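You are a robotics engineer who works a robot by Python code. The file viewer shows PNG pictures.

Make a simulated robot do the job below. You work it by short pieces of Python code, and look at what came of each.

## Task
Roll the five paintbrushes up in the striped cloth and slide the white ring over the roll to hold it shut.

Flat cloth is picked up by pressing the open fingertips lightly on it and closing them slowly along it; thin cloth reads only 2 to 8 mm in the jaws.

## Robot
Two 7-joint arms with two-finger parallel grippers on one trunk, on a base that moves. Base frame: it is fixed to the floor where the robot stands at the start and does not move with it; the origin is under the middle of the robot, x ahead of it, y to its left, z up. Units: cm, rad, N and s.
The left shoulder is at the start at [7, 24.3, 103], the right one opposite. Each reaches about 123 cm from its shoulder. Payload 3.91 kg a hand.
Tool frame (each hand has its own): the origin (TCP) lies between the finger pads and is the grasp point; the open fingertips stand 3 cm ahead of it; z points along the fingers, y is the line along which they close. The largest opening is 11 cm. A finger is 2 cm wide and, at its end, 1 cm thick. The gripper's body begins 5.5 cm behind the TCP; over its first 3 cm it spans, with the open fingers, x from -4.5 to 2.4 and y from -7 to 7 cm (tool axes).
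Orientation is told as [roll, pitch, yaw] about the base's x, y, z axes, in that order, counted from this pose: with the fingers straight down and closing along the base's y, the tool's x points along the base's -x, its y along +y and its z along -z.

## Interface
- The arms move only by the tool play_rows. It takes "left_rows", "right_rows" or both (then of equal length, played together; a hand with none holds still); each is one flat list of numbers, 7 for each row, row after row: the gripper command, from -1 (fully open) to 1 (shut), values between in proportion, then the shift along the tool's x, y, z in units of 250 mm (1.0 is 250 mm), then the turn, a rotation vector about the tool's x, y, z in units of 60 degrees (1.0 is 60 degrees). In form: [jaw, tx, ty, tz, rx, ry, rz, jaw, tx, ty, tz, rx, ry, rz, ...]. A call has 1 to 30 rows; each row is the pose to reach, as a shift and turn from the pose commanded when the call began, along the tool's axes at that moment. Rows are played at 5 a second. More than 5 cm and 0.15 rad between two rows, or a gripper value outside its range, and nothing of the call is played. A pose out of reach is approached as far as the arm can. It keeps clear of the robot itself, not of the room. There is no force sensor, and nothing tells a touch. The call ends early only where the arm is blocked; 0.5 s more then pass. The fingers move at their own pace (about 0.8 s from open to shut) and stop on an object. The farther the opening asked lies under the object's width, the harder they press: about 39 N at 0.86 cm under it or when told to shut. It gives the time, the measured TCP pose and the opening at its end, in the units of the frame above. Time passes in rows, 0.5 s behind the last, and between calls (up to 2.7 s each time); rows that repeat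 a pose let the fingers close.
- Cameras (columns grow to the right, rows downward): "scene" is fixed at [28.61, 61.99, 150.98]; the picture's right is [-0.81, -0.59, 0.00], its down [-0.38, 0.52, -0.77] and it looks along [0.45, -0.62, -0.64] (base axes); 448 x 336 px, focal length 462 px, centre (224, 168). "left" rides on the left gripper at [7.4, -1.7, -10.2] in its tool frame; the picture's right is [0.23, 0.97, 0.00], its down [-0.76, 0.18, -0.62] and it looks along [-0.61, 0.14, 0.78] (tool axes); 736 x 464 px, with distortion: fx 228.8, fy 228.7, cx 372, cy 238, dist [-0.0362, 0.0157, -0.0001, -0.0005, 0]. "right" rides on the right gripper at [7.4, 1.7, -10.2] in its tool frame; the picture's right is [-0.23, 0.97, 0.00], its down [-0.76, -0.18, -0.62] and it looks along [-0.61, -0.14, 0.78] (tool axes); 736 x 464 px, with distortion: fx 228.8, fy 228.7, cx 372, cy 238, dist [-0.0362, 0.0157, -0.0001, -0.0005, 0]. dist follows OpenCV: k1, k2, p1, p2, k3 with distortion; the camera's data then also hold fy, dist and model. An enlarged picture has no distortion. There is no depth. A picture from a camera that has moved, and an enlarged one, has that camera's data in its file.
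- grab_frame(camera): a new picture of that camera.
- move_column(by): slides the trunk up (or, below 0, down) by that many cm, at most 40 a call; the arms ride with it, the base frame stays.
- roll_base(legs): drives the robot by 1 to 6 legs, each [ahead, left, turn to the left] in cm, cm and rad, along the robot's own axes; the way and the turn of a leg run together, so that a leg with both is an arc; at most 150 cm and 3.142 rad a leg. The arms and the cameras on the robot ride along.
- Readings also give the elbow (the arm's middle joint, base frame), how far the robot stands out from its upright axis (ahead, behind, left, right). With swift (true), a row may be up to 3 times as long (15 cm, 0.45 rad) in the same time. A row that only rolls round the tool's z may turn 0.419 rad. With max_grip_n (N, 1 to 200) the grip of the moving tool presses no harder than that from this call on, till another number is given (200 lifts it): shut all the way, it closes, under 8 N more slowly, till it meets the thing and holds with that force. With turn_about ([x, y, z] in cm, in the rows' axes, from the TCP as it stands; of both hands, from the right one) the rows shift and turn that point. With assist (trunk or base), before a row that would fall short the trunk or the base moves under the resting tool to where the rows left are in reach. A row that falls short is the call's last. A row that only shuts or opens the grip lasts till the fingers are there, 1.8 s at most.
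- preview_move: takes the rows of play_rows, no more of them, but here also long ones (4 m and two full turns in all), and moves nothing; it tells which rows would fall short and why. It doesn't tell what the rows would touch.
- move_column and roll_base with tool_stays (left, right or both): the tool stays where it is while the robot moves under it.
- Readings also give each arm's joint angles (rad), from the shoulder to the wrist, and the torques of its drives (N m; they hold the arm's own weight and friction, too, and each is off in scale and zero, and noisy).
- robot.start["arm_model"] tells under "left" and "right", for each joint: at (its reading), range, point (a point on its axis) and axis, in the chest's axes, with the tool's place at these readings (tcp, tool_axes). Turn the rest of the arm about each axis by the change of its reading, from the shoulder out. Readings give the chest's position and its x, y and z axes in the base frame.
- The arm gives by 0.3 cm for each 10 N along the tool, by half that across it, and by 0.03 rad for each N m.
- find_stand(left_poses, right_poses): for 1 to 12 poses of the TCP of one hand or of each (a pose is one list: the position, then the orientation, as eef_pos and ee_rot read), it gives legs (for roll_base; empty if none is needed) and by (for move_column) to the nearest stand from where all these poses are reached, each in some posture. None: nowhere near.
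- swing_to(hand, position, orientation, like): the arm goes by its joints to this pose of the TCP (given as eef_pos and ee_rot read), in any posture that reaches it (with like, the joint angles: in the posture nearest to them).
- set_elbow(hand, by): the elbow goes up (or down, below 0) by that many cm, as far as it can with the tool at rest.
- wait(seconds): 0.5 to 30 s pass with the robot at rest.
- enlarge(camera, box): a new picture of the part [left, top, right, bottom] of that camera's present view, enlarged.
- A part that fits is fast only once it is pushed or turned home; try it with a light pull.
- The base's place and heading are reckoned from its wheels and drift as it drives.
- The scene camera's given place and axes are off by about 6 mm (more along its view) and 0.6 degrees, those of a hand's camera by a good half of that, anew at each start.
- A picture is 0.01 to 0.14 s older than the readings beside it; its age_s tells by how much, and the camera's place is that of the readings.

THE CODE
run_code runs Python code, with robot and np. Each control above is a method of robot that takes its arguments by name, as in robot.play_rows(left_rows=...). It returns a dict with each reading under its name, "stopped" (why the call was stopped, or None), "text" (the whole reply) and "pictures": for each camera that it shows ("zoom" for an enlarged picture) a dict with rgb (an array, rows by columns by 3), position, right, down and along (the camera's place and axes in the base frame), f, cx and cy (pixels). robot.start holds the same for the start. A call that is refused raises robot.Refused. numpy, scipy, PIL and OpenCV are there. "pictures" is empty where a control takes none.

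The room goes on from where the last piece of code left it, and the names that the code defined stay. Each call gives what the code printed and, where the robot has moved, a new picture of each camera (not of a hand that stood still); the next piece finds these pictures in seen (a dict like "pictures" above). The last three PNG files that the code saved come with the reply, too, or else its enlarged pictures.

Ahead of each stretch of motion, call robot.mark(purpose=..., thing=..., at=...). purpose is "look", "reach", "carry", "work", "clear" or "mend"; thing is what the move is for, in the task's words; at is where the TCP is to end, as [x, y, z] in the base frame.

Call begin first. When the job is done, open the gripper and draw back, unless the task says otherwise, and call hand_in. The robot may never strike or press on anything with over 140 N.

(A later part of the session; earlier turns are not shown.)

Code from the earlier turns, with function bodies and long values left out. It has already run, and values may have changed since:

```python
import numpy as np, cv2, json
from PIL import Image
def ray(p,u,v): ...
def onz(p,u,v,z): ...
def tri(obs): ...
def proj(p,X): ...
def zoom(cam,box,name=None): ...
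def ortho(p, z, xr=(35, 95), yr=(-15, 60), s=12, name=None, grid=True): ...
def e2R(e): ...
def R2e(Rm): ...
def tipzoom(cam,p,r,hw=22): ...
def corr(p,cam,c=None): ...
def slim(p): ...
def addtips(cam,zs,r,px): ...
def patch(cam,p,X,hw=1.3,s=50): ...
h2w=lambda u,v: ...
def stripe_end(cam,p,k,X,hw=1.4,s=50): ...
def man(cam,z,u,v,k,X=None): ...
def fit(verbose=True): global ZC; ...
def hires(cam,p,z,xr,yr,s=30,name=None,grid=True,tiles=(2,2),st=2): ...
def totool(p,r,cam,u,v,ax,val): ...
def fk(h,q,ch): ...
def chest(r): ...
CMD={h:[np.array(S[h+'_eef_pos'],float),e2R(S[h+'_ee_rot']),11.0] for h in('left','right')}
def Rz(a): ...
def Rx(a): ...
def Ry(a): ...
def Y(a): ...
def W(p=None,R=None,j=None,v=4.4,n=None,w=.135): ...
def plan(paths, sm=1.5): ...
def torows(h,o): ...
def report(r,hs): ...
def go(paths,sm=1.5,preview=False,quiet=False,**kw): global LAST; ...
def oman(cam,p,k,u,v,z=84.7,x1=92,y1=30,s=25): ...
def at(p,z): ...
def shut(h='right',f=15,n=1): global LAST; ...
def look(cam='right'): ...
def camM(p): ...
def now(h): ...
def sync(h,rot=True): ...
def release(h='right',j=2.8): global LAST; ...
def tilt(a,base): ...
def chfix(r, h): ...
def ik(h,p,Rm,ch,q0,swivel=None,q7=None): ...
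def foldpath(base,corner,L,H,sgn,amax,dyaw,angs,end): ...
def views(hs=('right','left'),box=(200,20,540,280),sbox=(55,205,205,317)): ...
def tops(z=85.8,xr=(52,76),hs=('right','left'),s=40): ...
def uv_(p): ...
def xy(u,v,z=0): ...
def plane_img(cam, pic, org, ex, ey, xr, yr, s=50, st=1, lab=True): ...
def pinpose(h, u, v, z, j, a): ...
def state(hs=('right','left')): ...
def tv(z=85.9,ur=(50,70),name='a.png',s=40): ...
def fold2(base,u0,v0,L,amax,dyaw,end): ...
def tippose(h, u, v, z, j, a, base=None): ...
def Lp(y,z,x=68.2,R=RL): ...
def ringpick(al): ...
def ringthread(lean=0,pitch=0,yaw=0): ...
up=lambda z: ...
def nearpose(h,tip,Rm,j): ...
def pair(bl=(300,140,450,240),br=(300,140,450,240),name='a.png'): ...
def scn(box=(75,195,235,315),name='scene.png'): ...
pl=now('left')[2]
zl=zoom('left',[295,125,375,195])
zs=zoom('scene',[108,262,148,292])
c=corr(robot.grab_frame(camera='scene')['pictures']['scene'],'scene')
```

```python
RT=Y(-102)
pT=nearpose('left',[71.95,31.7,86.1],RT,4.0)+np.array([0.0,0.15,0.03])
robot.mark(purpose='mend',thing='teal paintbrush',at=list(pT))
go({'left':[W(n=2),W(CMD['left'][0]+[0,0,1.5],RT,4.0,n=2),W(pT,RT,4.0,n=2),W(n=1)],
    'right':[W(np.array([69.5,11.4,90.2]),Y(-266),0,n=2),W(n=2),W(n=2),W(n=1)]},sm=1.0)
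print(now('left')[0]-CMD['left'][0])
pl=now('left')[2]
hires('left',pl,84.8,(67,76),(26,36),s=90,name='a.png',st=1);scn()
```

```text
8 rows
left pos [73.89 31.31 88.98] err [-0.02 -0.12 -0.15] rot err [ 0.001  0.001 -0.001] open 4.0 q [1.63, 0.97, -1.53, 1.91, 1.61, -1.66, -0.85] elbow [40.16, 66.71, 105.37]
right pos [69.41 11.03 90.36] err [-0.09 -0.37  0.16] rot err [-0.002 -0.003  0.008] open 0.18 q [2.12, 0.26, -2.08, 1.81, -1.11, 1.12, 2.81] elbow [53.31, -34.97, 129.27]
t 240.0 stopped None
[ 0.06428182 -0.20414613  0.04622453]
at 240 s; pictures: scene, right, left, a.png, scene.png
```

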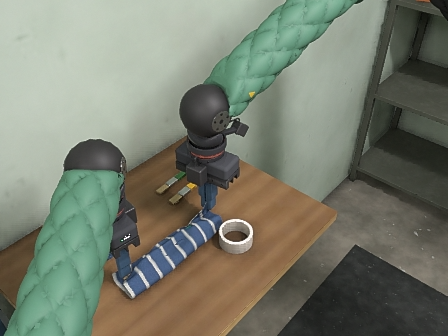

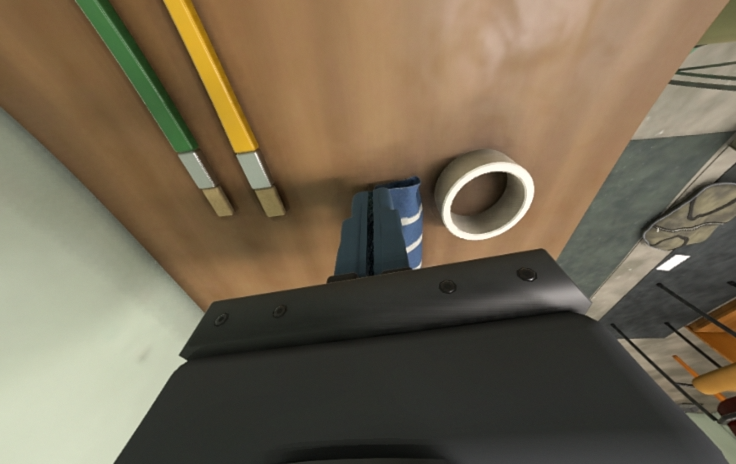

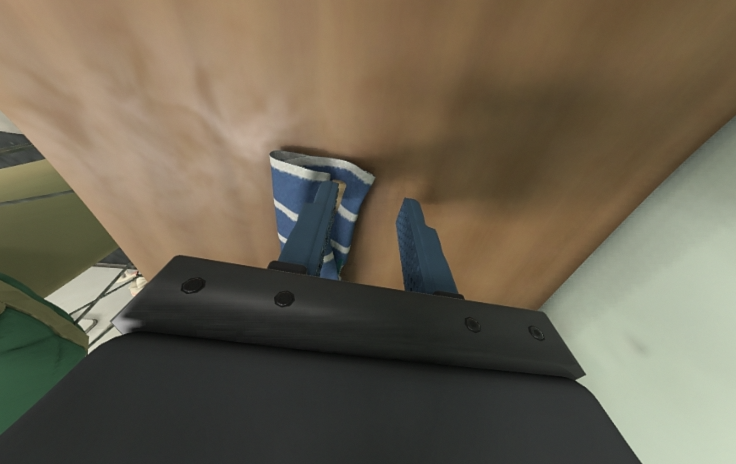

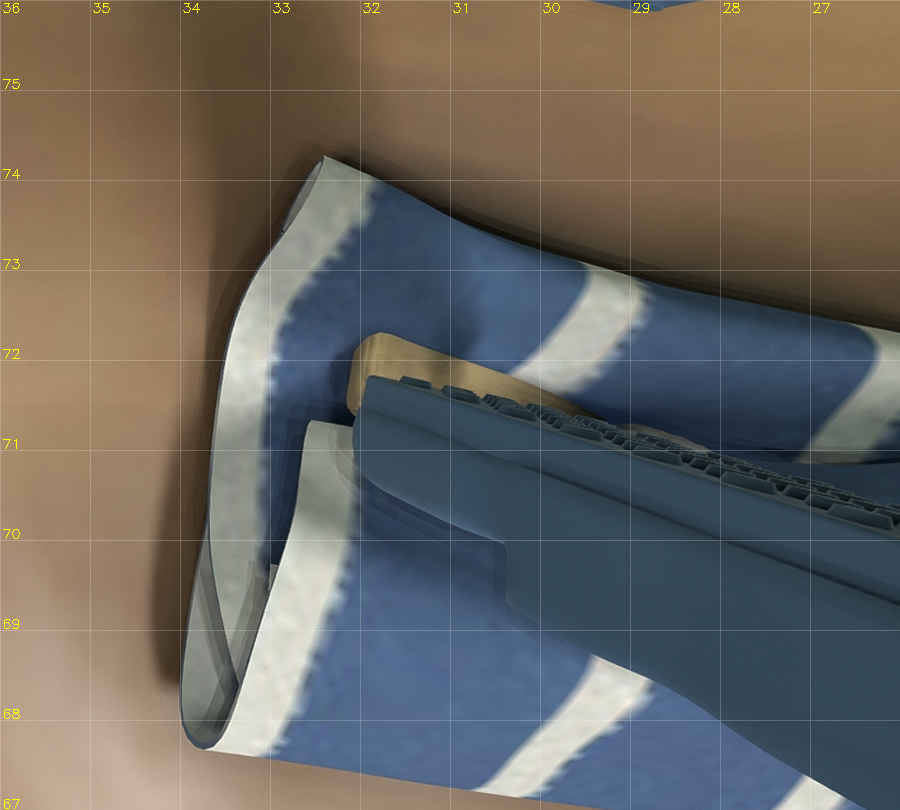

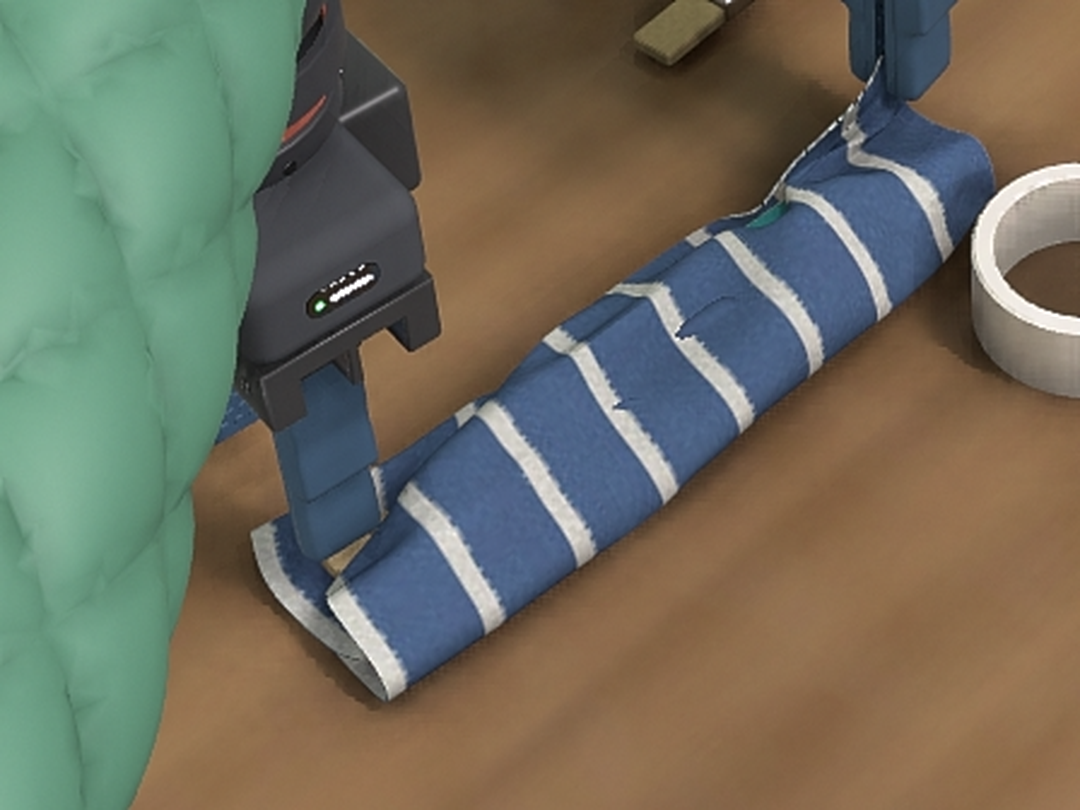

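```python
p0=CMD['left'][0]+[0.1,-0.5,-1.5]
dT=np.array([0.13,0.99,0])
robot.mark(purpose='mend',thing='teal paintbrush',at=list(p0+3.5*dT))
go({'left':[W(p0+[0.1,0,0.8],RT,4.0,n=1),W(p0,RT,4.0,n=2),W(n=1)]},sm=1.0,quiet=True)
print(now('left')[0]-CMD['left'][0])
go({'left':[W(p0+3.2*dT,RT,4.0,n=9),W(n=1)]},sm=1.0)
print(now('left')[0]-CMD['left'][0])
zoom('left',[270,140,420,280],'a.png');scn()
```

```text
[-0.04379552 -0.11939892  0.21489831]
11 rows
left pos [74.44 33.85 87.54] err [ 0.02 -0.25 -0.09] rot err [ 0.001  0.001 -0.001] open 4.0 q [1.61, 1.01, -1.54, 1.89, 1.59, -1.64, -0.9] elbow [39.17, 67.83, 105.0]
t 243.5 stopped None
[-0.01363053 -0.13496559  0.11112033]
at 244 s; pictures: scene, left, a.png, scene.png
```

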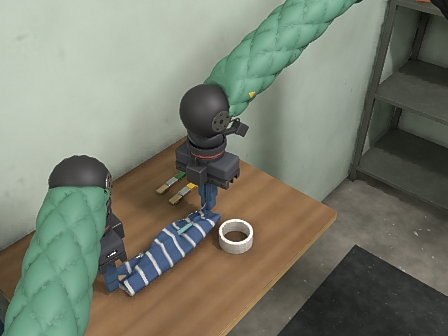

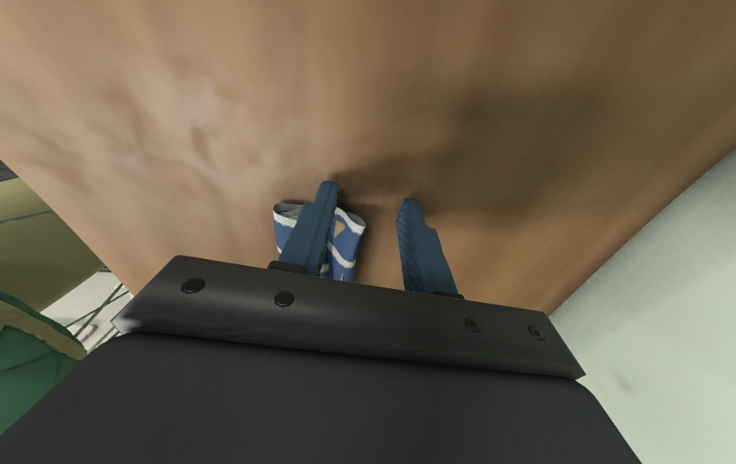

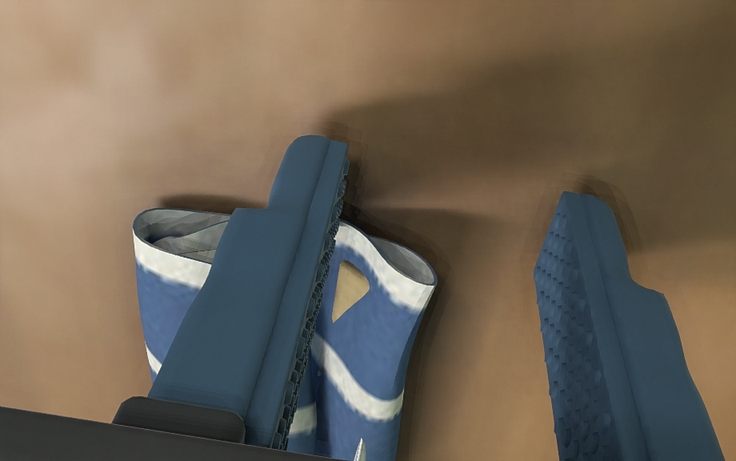

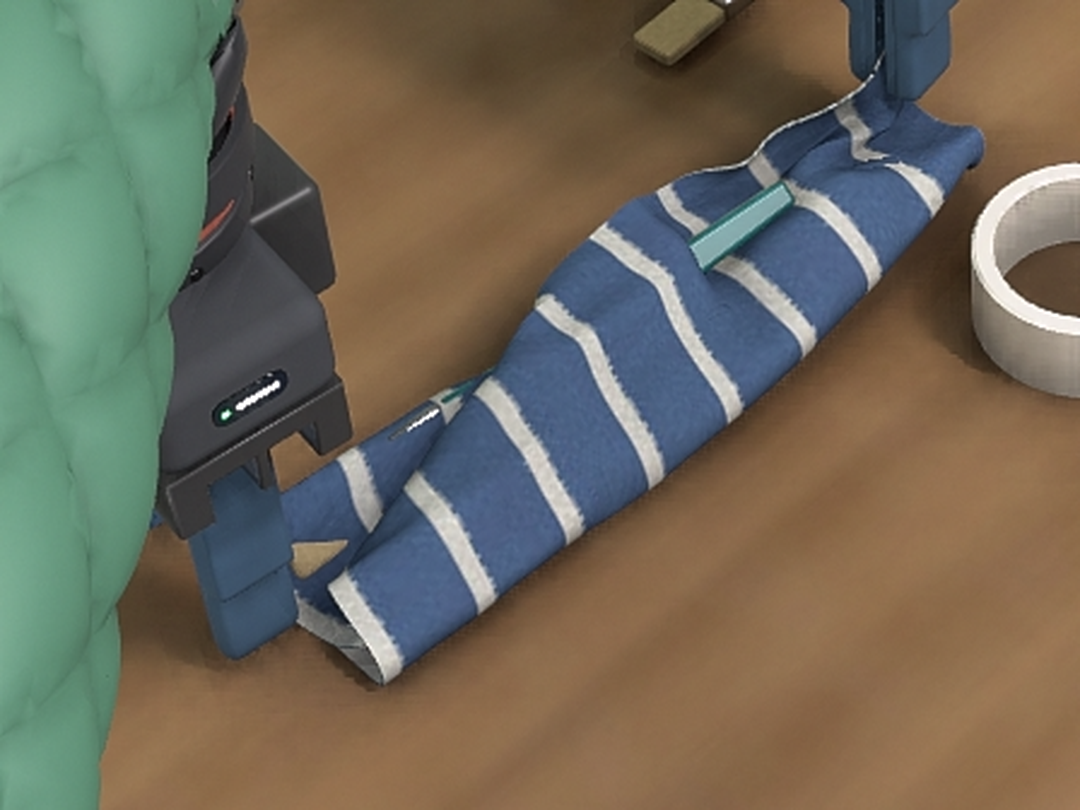

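```python
c=corr(robot.grab_frame(camera='scene')['pictures']['scene'],'scene');tt=onz(c,192,223,87.0);print(tt,onz(c,75+698/6.75,195+250/6.75,86.8))
release('right',2.2)
robot.mark(purpose='mend',thing='teal paintbrush',at=[tt[0],tt[1]+0.3,92.5])
go({'right':[W(CMD['right'][0]+[0,-.3,2.3],Y(-267),2.6,v=2),W(np.array([tt[0],tt[1]-.3,93.0]),Y(-270),3.2,v=2),W(n=1)],
    'left':[W(CMD['left'][0]+[-.3,0.5,2.5],RT,4.0,v=2),W(np.array([71.6,34.0,91.0]),Y(-96),4.0,v=2),W(n=1)]})
pl=now('left')[2];pr=now('right')[2]
hires('left',pl,84.9,(65,76),(25,36),s=75,name='a.png',st=1)
zr=zoom('right',[330,160,420,240],'b.png');zs=zoom('scene',[165,205,215,245]);Image.fromarray(up(zs)).save('c.png')
```

```text
[69.13403276 16.31742468 87.        ] [69.83930919 19.451938   86.8       ]
7 rows
right pos [69.12 15.72 93.18] err [-0.01 -0.3   0.18] rot err [-0.001 -0.002  0.008] open 3.18 q [2.14, 0.19, -2.05, 1.75, -1.05, 1.15, 2.88] elbow [53.33, -31.51, 130.66]
left pos [71.5  33.77 90.88] err [-0.1  -0.23 -0.12] rot err [ 0.001 -0.002 -0.006] open 4.0 q [1.66, 1.04, -1.53, 1.96, 1.64, -1.67, -0.76] elbow [37.32, 68.98, 106.14]
t 245.9 stopped None
at 246 s; pictures: scene, right, left, a.png, b.png, c.png
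```

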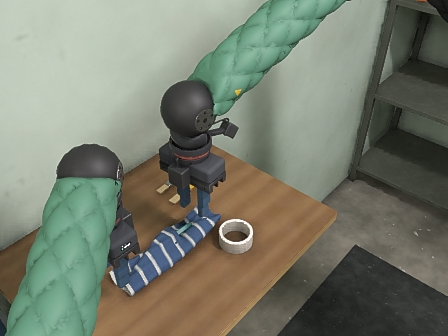

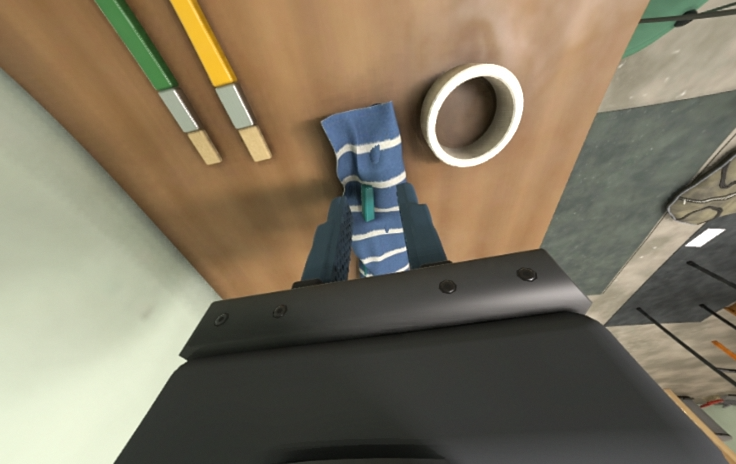

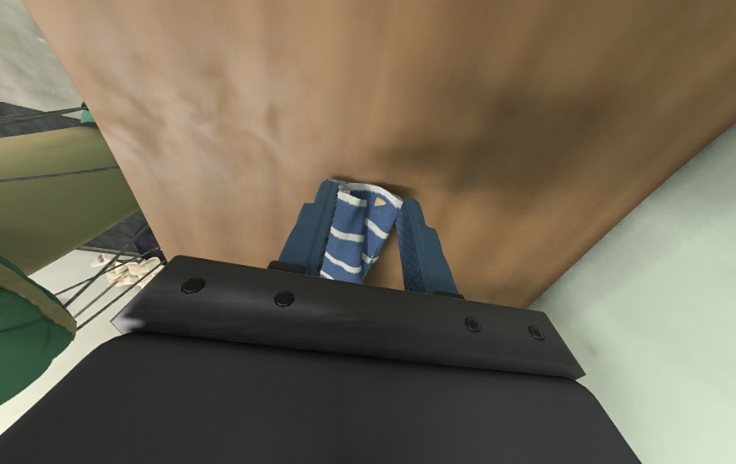

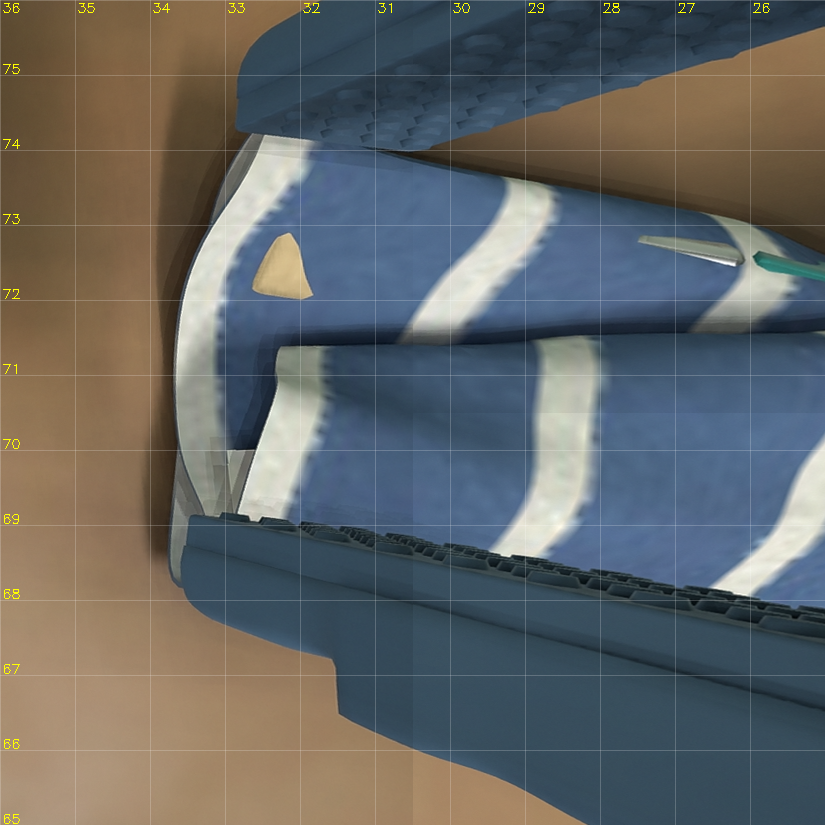

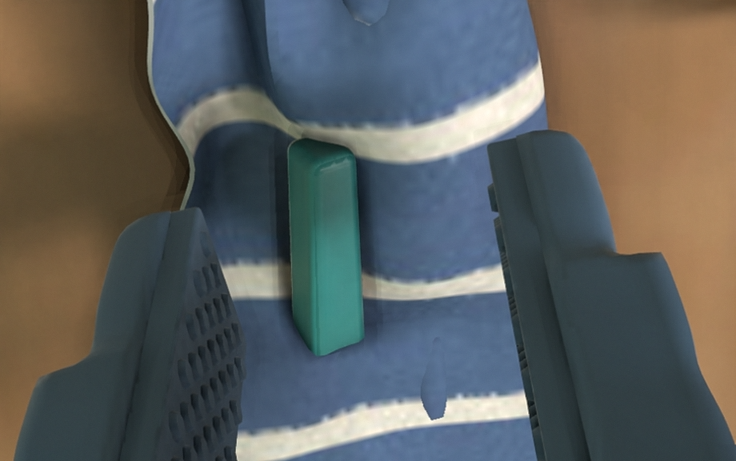

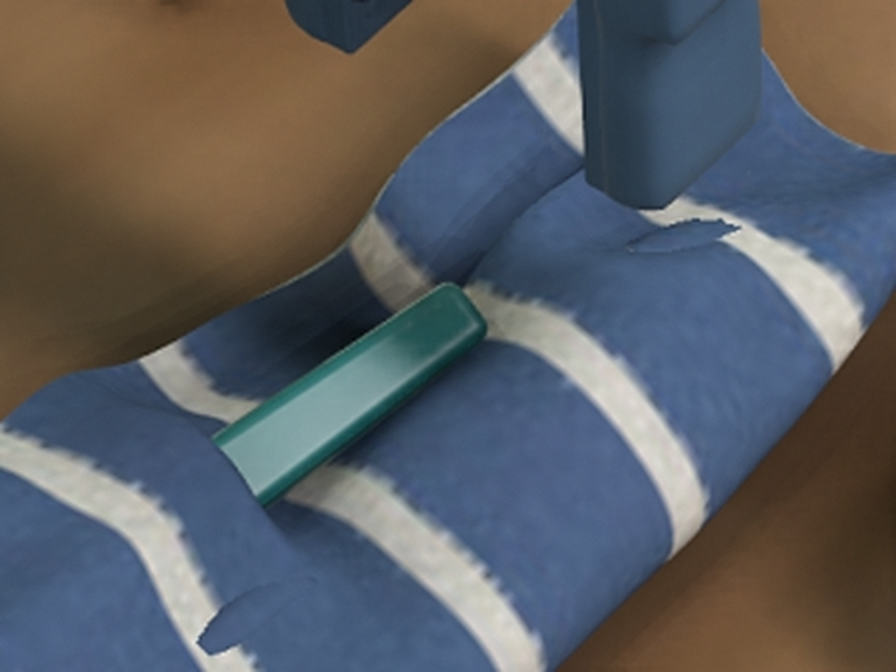

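```python
cr=corr(zr,'right');cs=corr(zs,'scene')
for nm,a,b in [('tip top far',(316,166),(447,286)),('tip top near',(352,156),(484,324)),('exit far',(316,354),(214,438)),('exit near',(362,340),(258,500))]:
    X,e=tri([(cr,*a),(cs,b[0]/2,b[1]/2)]);print(nm,X.round(2),e)
```

```text
tip top far [69.85 16.14 86.69] [0.04, 0.04]
tip top near [69.31 16.2  86.47] [0.07, 0.07]
exit far [70.61 19.36 86.54] [0.08, 0.08]
exit near [69.88 19.52 86.14] [0.1, 0.1]
at 246 s; pictures: none, as the robot has not moved
```

```python
RT=Y(-96);RE=Y(-274)
pT=nearpose('left',[70.7,32.7,84.45],RT,4.0)+np.array([0.0,0.2,0.03])
pE=np.array([69.95,17.2,88.75])+np.array([0.05,0.3,-0.2])
robot.mark(purpose='mend',thing='teal paintbrush',at=list(pE))
go({'left':[W(pT+[0,0,1.5],RT,4.0,v=1.5),W(pT,RT,4.0,v=.6),W(n=1)],'right':[W(pE+[0,0,1.5],RE,2.0,v=1.5),W(pE,RE,2.0,v=.6),W(n=1)]},sm=1.0)
print(now('left')[0]-CMD['left'][0],now('right')[0])
pair((270,140,420,240),(320,160,430,230));scn()
```

```text
7 rows
left pos [72.77 32.44 87.4 ] err [ 0.08 -0.25 -0.08] rot err [ 0.001 -0.    -0.006] open 4.0 q [1.62, 1.01, -1.54, 1.94, 1.6, -1.64, -0.75] elbow [38.83, 68.02, 104.88]
right pos [69.96 17.34 88.8 ] err [-0.04 -0.16  0.25] rot err [-0.002 -0.002  0.009] open 2.07 q [2.09, 0.14, -2.08, 1.72, -1.08, 1.1, 2.96] elbow [54.65, -28.48, 128.68]
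t 247.4 stopped None
[ 0.03161983 -0.17160915 -0.09541139] [69.8064714  17.18280042 88.80191371]
at 248 s; pictures: scene, right, left, a.png, scene.png
```

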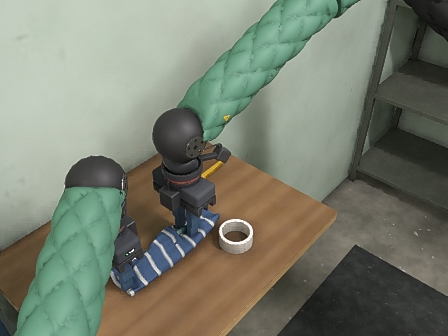

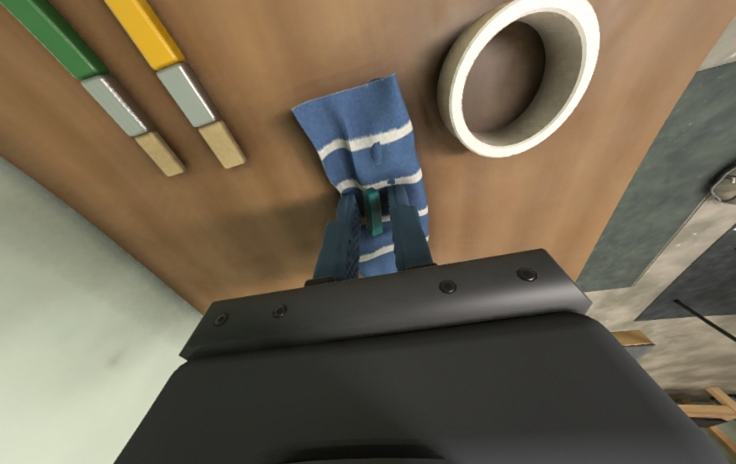

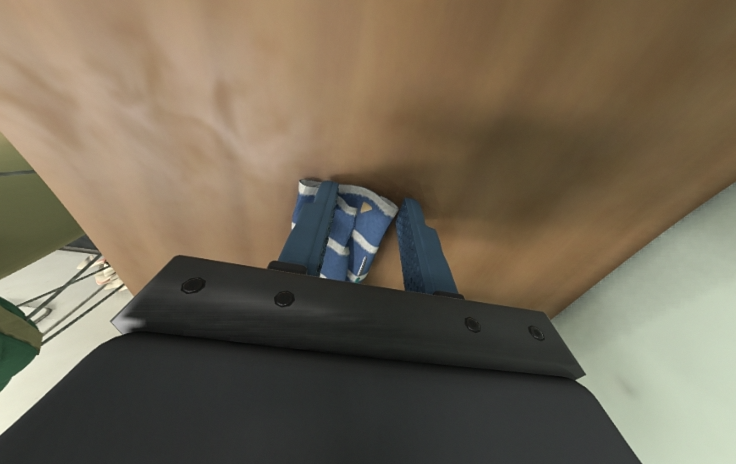

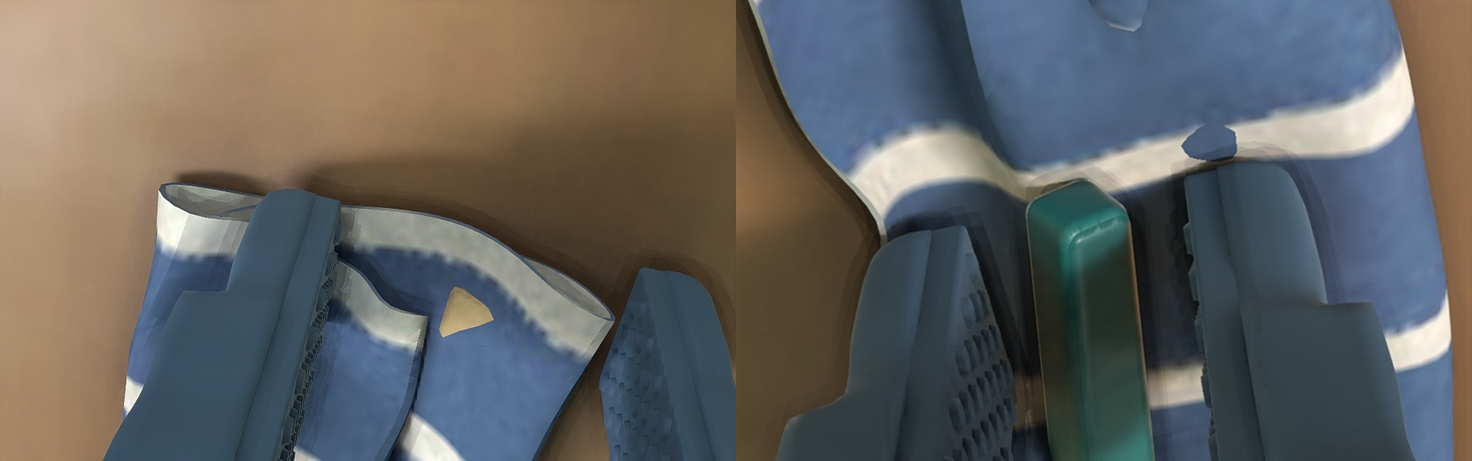

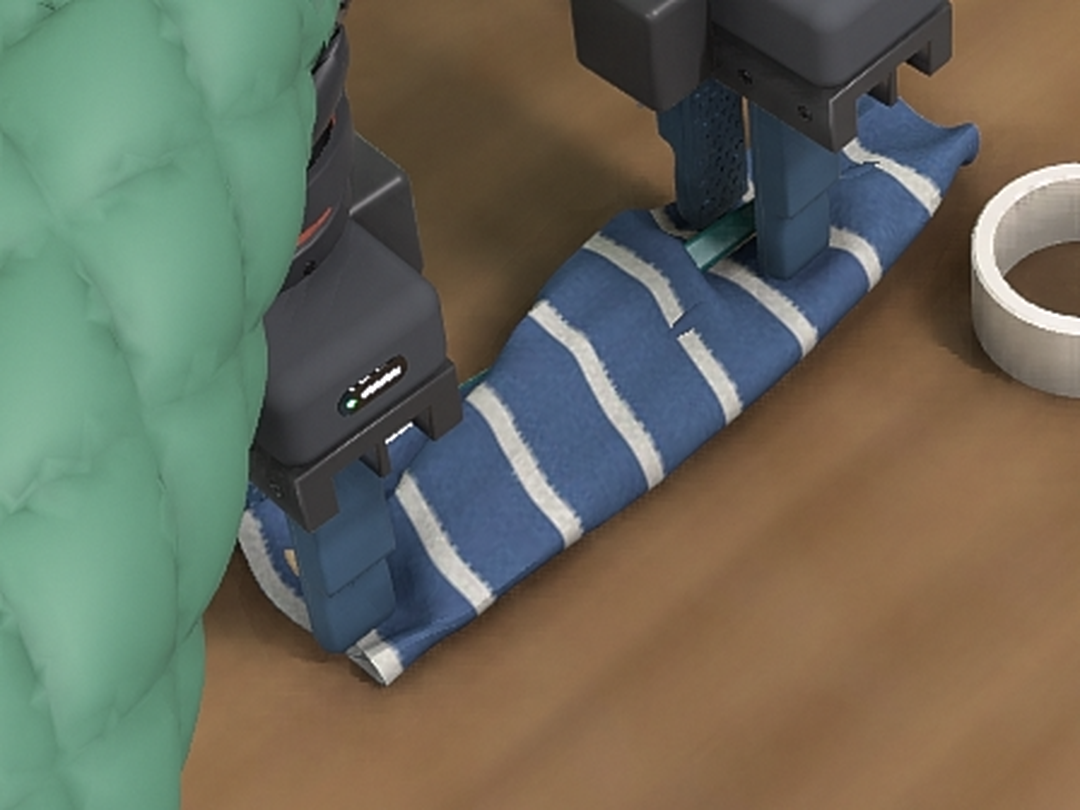

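```python
go({'left':[W(CMD['left'][0]+[0,0,-.33],RT,4.0,n=2)],'right':[W(CMD['right'][0]+[0.1,0,0],RE,1.4,n=2)]},sm=1.0,quiet=True)
shut('right',9)
print(now('left')[0]-CMD['left'][0])
dE=-np.array([0.17,0.985,0]);p0=CMD['right'][0].copy()
robot.mark(purpose='mend',thing='teal paintbrush',at=list(p0+5*dE+[0,0,.8]))
go({'right':[W(p0+[0,0,.4],RE,0,n=1),W(p0+5*dE+[0,0,.8],RE,0,v=.8),W(n=1)]})
pair((270,140,420,240),(300,140,460,260));scn()
```

```text
right pos [70.06 17.2  88.8 ] err [-0.04 -0.3   0.25] rot err [-0.    -0.003  0.008] open 0.94 q [2.09, 0.14, -2.08, 1.72, -1.08, 1.1, 2.96] elbow [54.88, -28.53, 128.52]
t 249.5 stopped None
[0.16129541 0.01177955 0.20345595]
10 rows
right pos [69.12 12.43 89.59] err [-0.13 -0.15  0.24] rot err [ 0.001 -0.004  0.002] open 0.9 q [2.12, 0.22, -2.1, 1.81, -1.09, 1.09, 2.96] elbow [53.49, -33.12, 129.8]
t 251.6 stopped None
at 252 s; pictures: scene, right, a.png, scene.png
```

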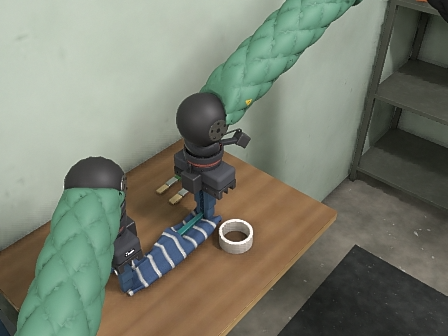

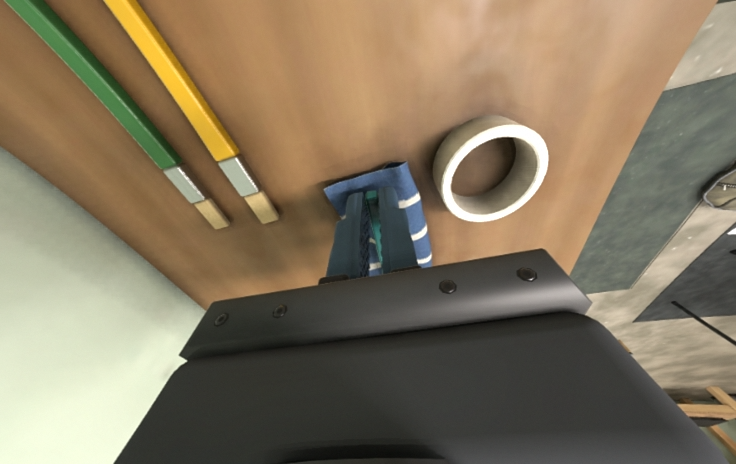

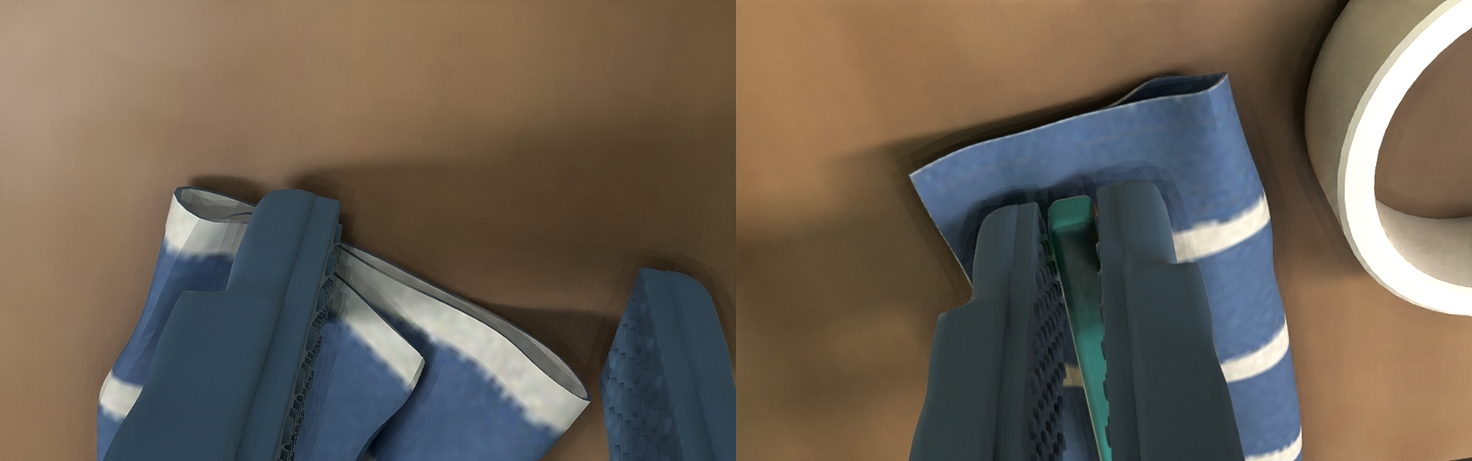

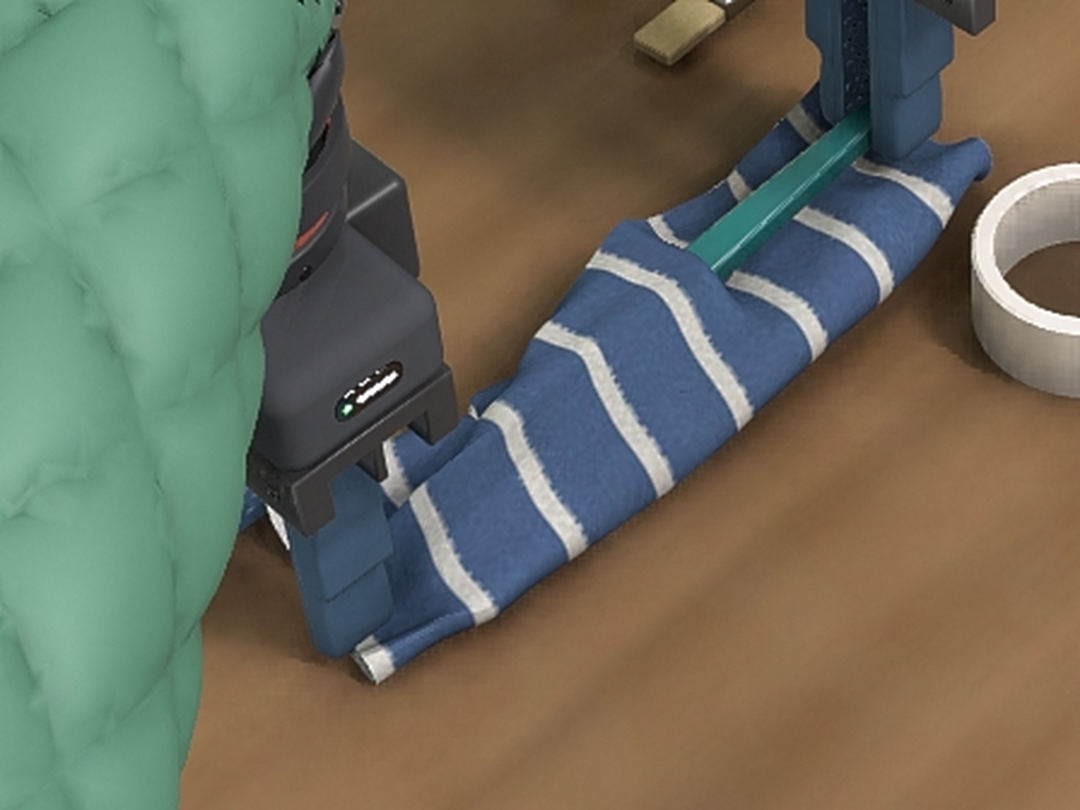

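```python
p0=CMD['right'][0].copy();dE=-np.array([0.12,0.993,0])
robot.mark(purpose='mend',thing='teal paintbrush',at=list(p0+11*dE+[0,0,1.2]))
go({'right':[W(p0+11*dE+[0,0,1.2],RE,0,v=1.0),W(n=1)]})
scn((95,165,275,300));zoom('right',[300,140,460,260],'a.png')
```

```text
14 rows
right pos [67.81  1.37 90.69] err [-0.12 -0.28  0.14] rot err [ 0.001 -0.004  0.002] open 0.89 q [2.18, 0.41, -2.16, 1.95, -1.13, 1.09, 2.9] elbow [49.85, -42.74, 130.57]
t 255.4 stopped None
at 256 s; pictures: scene, right, scene.png, a.png
```

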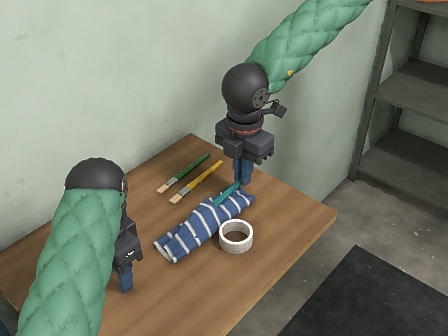

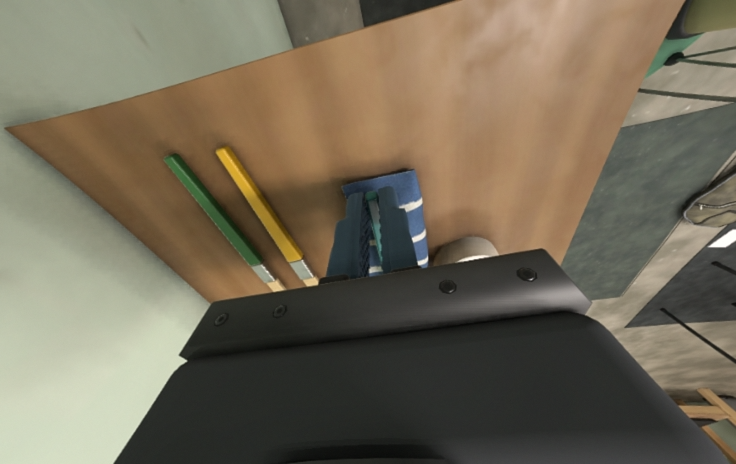

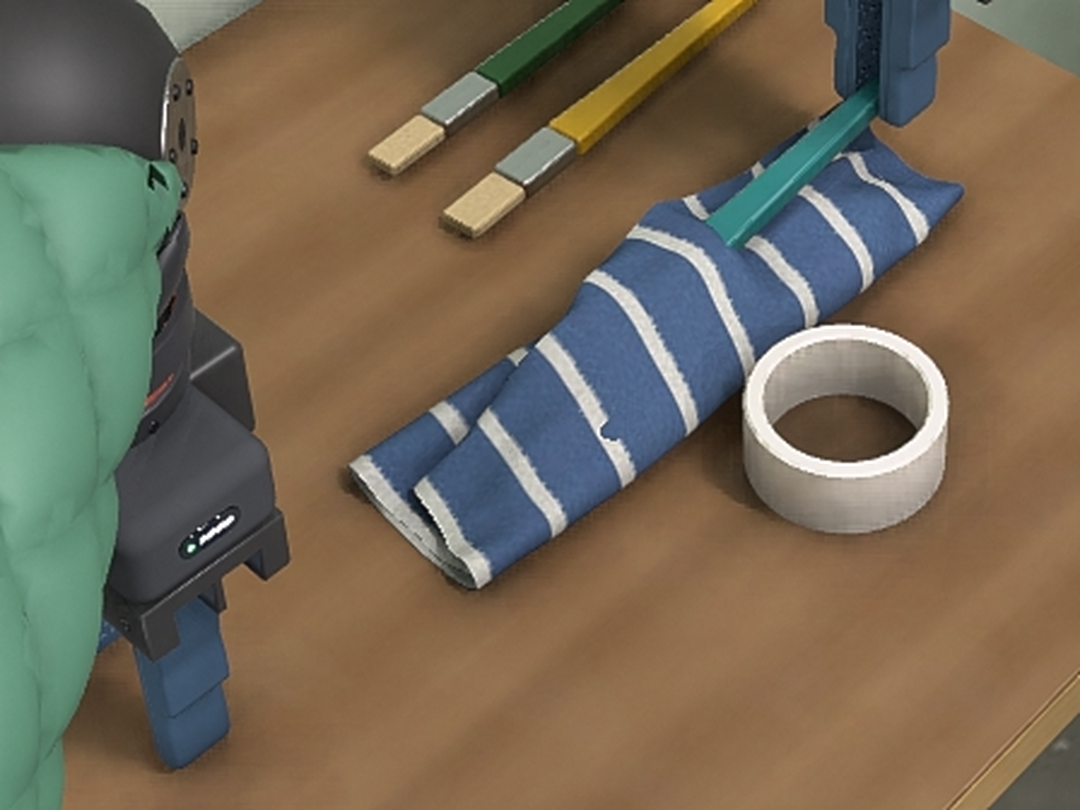

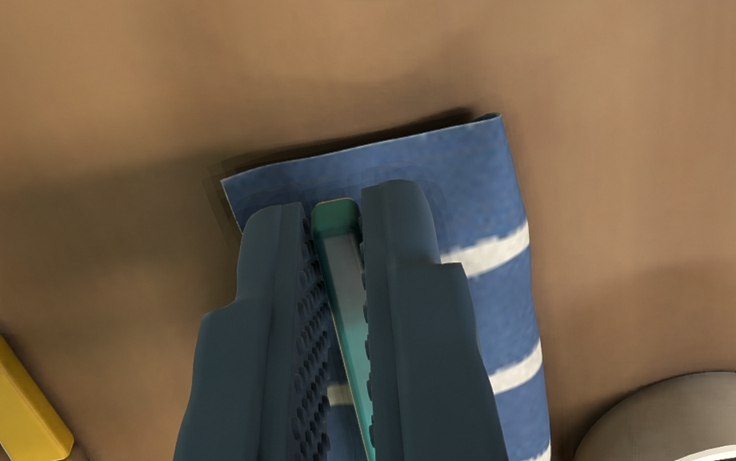

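```python
c=corr(robot.grab_frame(camera='scene')['pictures']['scene'],'scene')
for nm,u,v,z in [('fold',350,467,84.6),('flap',418,487,85.3),('near',480,587,84.3),('ring top',846,400,86.8)]:
    print(nm,onz(c,95+u/6-.5+1/12,165+v/6-.5+1/12,z).round(2))
robot.mark(purpose='mend',thing='striped cloth',at=[71.5,25,91.5])
go({'left':[W(CMD['left'][0]+[0,-.5,2.5],RT,4.0,v=2.5),W(np.array([71.8,26.0,91.5]),Y(-96),5.0,v=3),W(n=1)]})
pl=now('left')[2]
hires('left',pl,84.9,(64,76),(14,26),s=70,name='a.png',st=1)
zl=zoom('left',[310,175,420,265],'b.png');zs=zoom('scene',[145,225,197,268]);Image.fromarray(up(zs)).save('c.png')
```

```text
fold [73.41 22.83 84.6 ]
flap [70.7 22.6 85.3]
near [67.2  23.83 84.3 ]
ring top [61.39 13.   86.8 ]
6 rows
left pos [71.79 25.88 91.46] err [-0.01 -0.12 -0.04] rot err [ 0.001 -0.001 -0.001] open 4.9 q [1.66, 0.92, -1.52, 1.96, 1.65, -1.67, -0.63] elbow [42.73, 64.96, 106.62]
t 257.6 stopped None
at 258 s; pictures: scene, left, a.png, b.png, c.png
```

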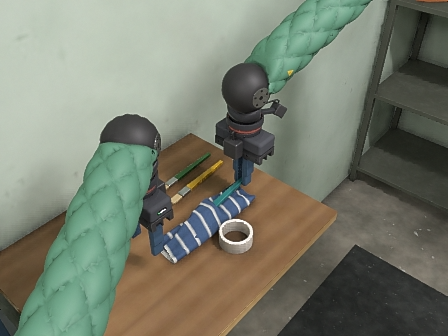

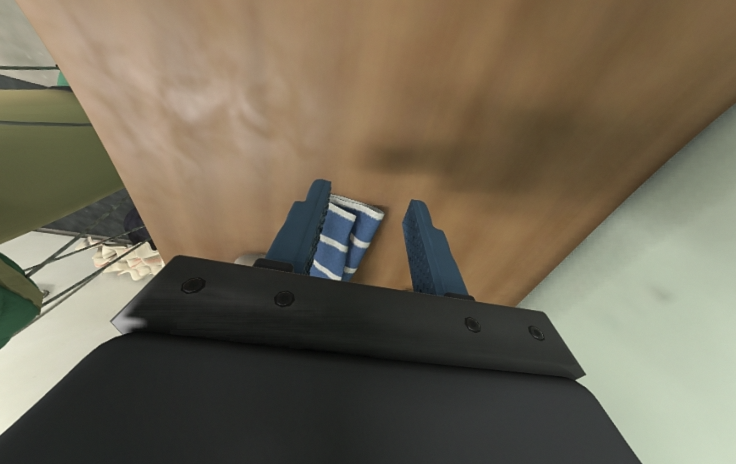

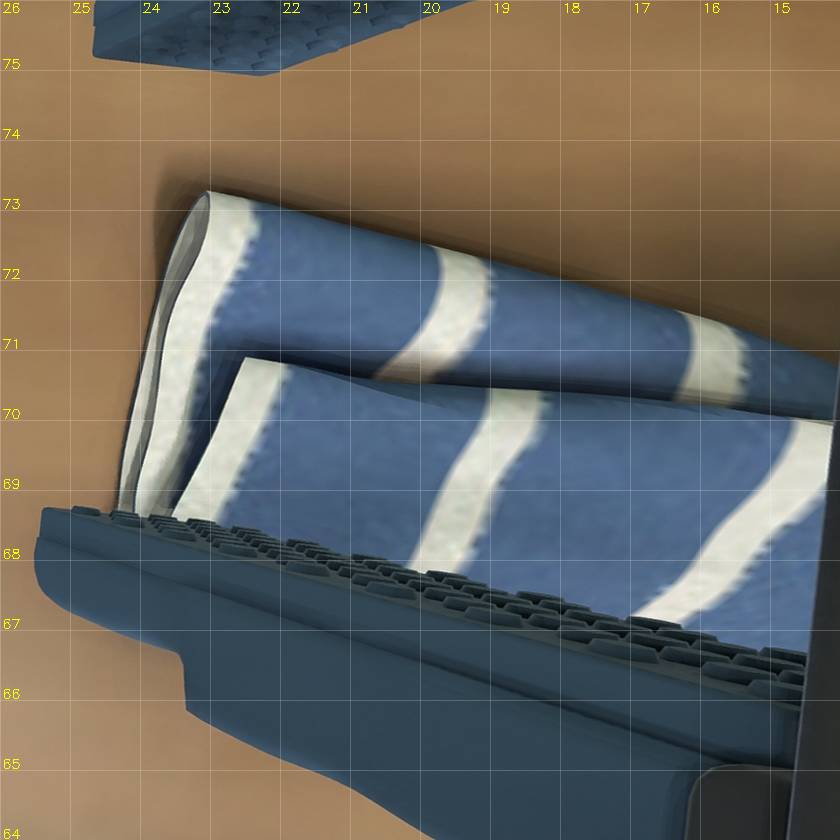

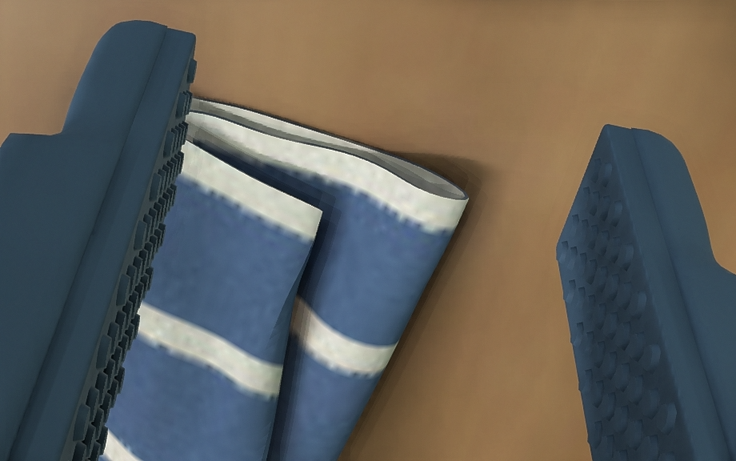

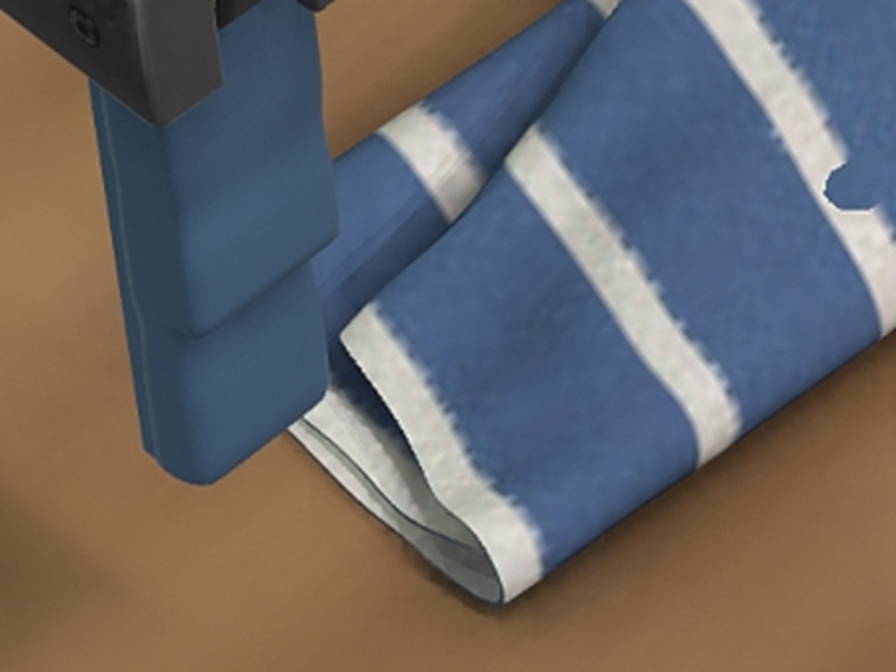

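```python
cl=corr(zl,'left');cs=corr(zs,'scene')
for nm,a,b in [('corner',(322,210),(340,337)),('edge stripe',(280,366),(505,163)),('edge stripe2',(276,396),(537,122)),('fold stripe',(394,345),(378,133))]:
    X,e=tri([(cl,*a),(cs,b[0]/2,b[1]/2)]);print(nm,X.round(2),e)
```

```text
corner [70.89 22.48 84.84] [0.01, 0.01]
edge stripe [70.43 19.92 85.93] [0.02, 0.02]
edge stripe2 [70.41 19.34 86.11] [0.01, 0.01]
fold stripe [72.4  20.07 85.27] [0.0, 0.0]
at 258 s; pictures: none, as the robot has not moved
```

```python
RP_=Rz(-14)@Ry(-6)@Y(-90);oL=np.array([0.0,0.15,0.05])
pa=nearpose('left',[69.0,22.1,84.45],RP_,2.6)+oL;pb=nearpose('left',[69.1,22.1,84.5],RP_,0.2)+oL
robot.mark(purpose='mend',thing='striped cloth',at=list(pb))
go({'left':[W(pa+[0.15,0,1.8],RP_,2.6,v=1.8),W(pa,RP_,2.6,v=.7),W(n=1),W(pb,RP_,0.2,n=6)]},sm=1.0,quiet=True,max_grip_n=20)
shut('left',20)
zoom('left',[310,150,430,240],'a.png');scn((95,165,275,300))
```

```text
left pos [68.94 22.17 87.62] err [ 0.05 -0.13  0.08] rot err [ 0.004 -0.001 -0.004] open 0.22 q [1.62, 0.92, -1.55, 2.08, 1.53, -1.56, -0.66] elbow [42.82, 64.86, 105.36]
t 261.9 stopped None
at 262 s; pictures: scene, left, a.png, scene.png
```

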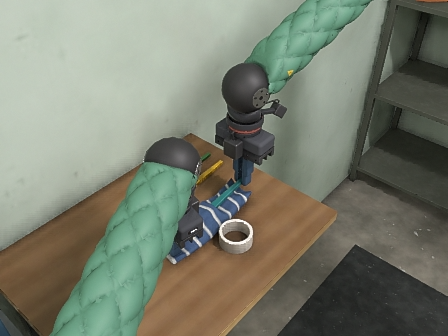

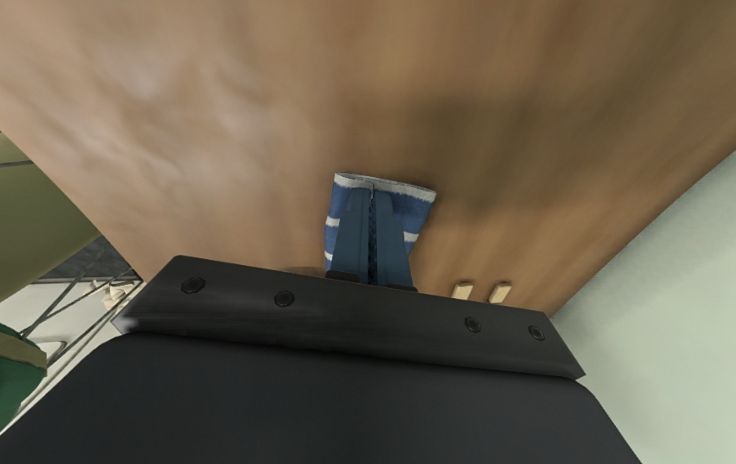

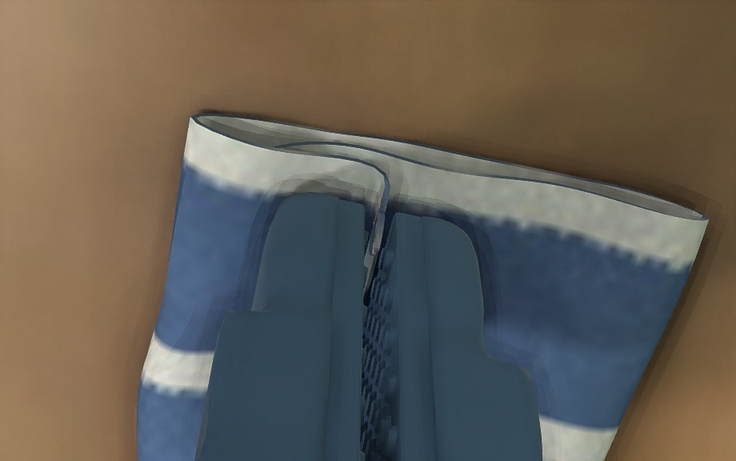

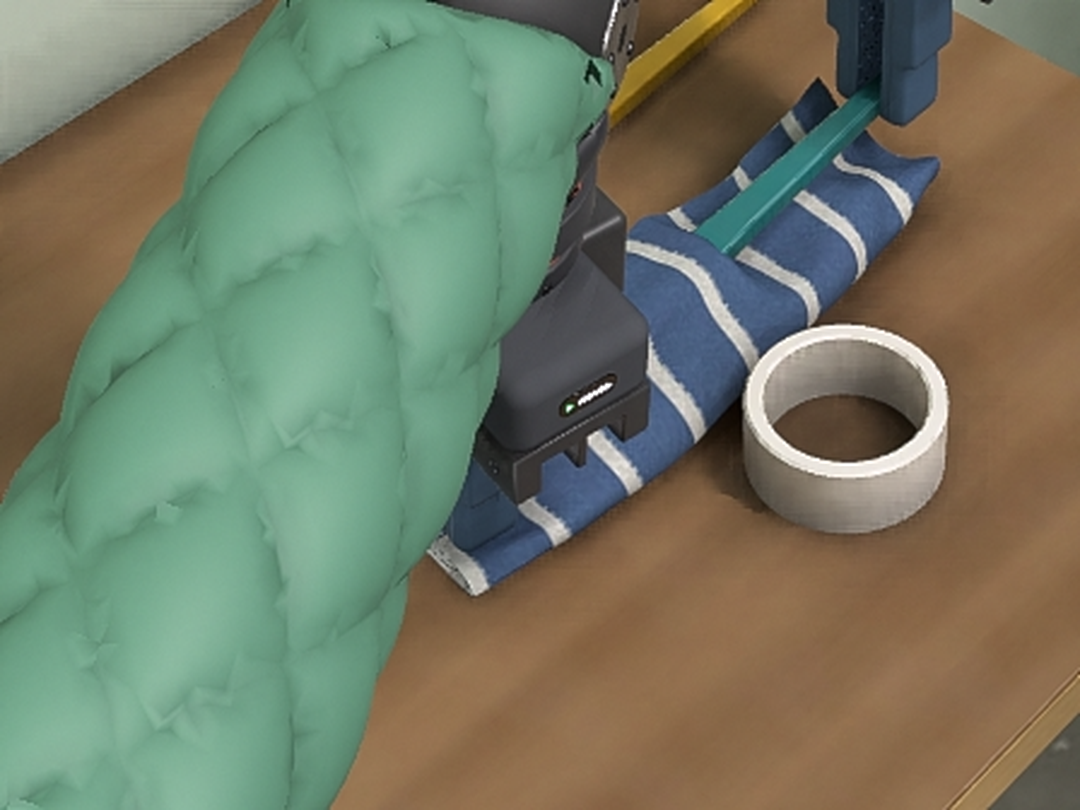

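```python
p0=CMD['left'][0].copy();dL=np.array([0.14,0.99,0])
robot.mark(purpose='mend',thing='striped cloth',at=list(p0+5.5*dL+[0,0,1]))
go({'left':[W(p0+[0,0,.7],RP_,0,n=1),W(p0+5.5*dL+[0,0,1],RP_,0,v=.7),W(n=1)],'right':[W(n=1),W(CMD['right'][0]+[0,0,-.8],n=7),W(n=1)]},max_grip_n=20)
pair((310,150,430,240),(300,140,460,260));scn((95,165,275,300))
```

```text
12 rows
left pos [69.66 27.7  88.42] err [-0.   -0.05 -0.12] rot err [ 0.002 -0.001 -0.004] open 0.22 q [1.62, 1.0, -1.53, 2.06, 1.54, -1.58, -0.76] elbow [39.46, 67.53, 105.14]
right pos [68.02  1.4  90.  ] err [ 0.09 -0.25  0.25] rot err [ 0.001 -0.002  0.002] open 0.85 q [2.18, 0.41, -2.17, 1.95, -1.13, 1.08, 2.9] elbow [50.08, -42.89, 130.55]
t 265.0 stopped None
at 266 s; pictures: scene, right, left, a.png, scene.png
```

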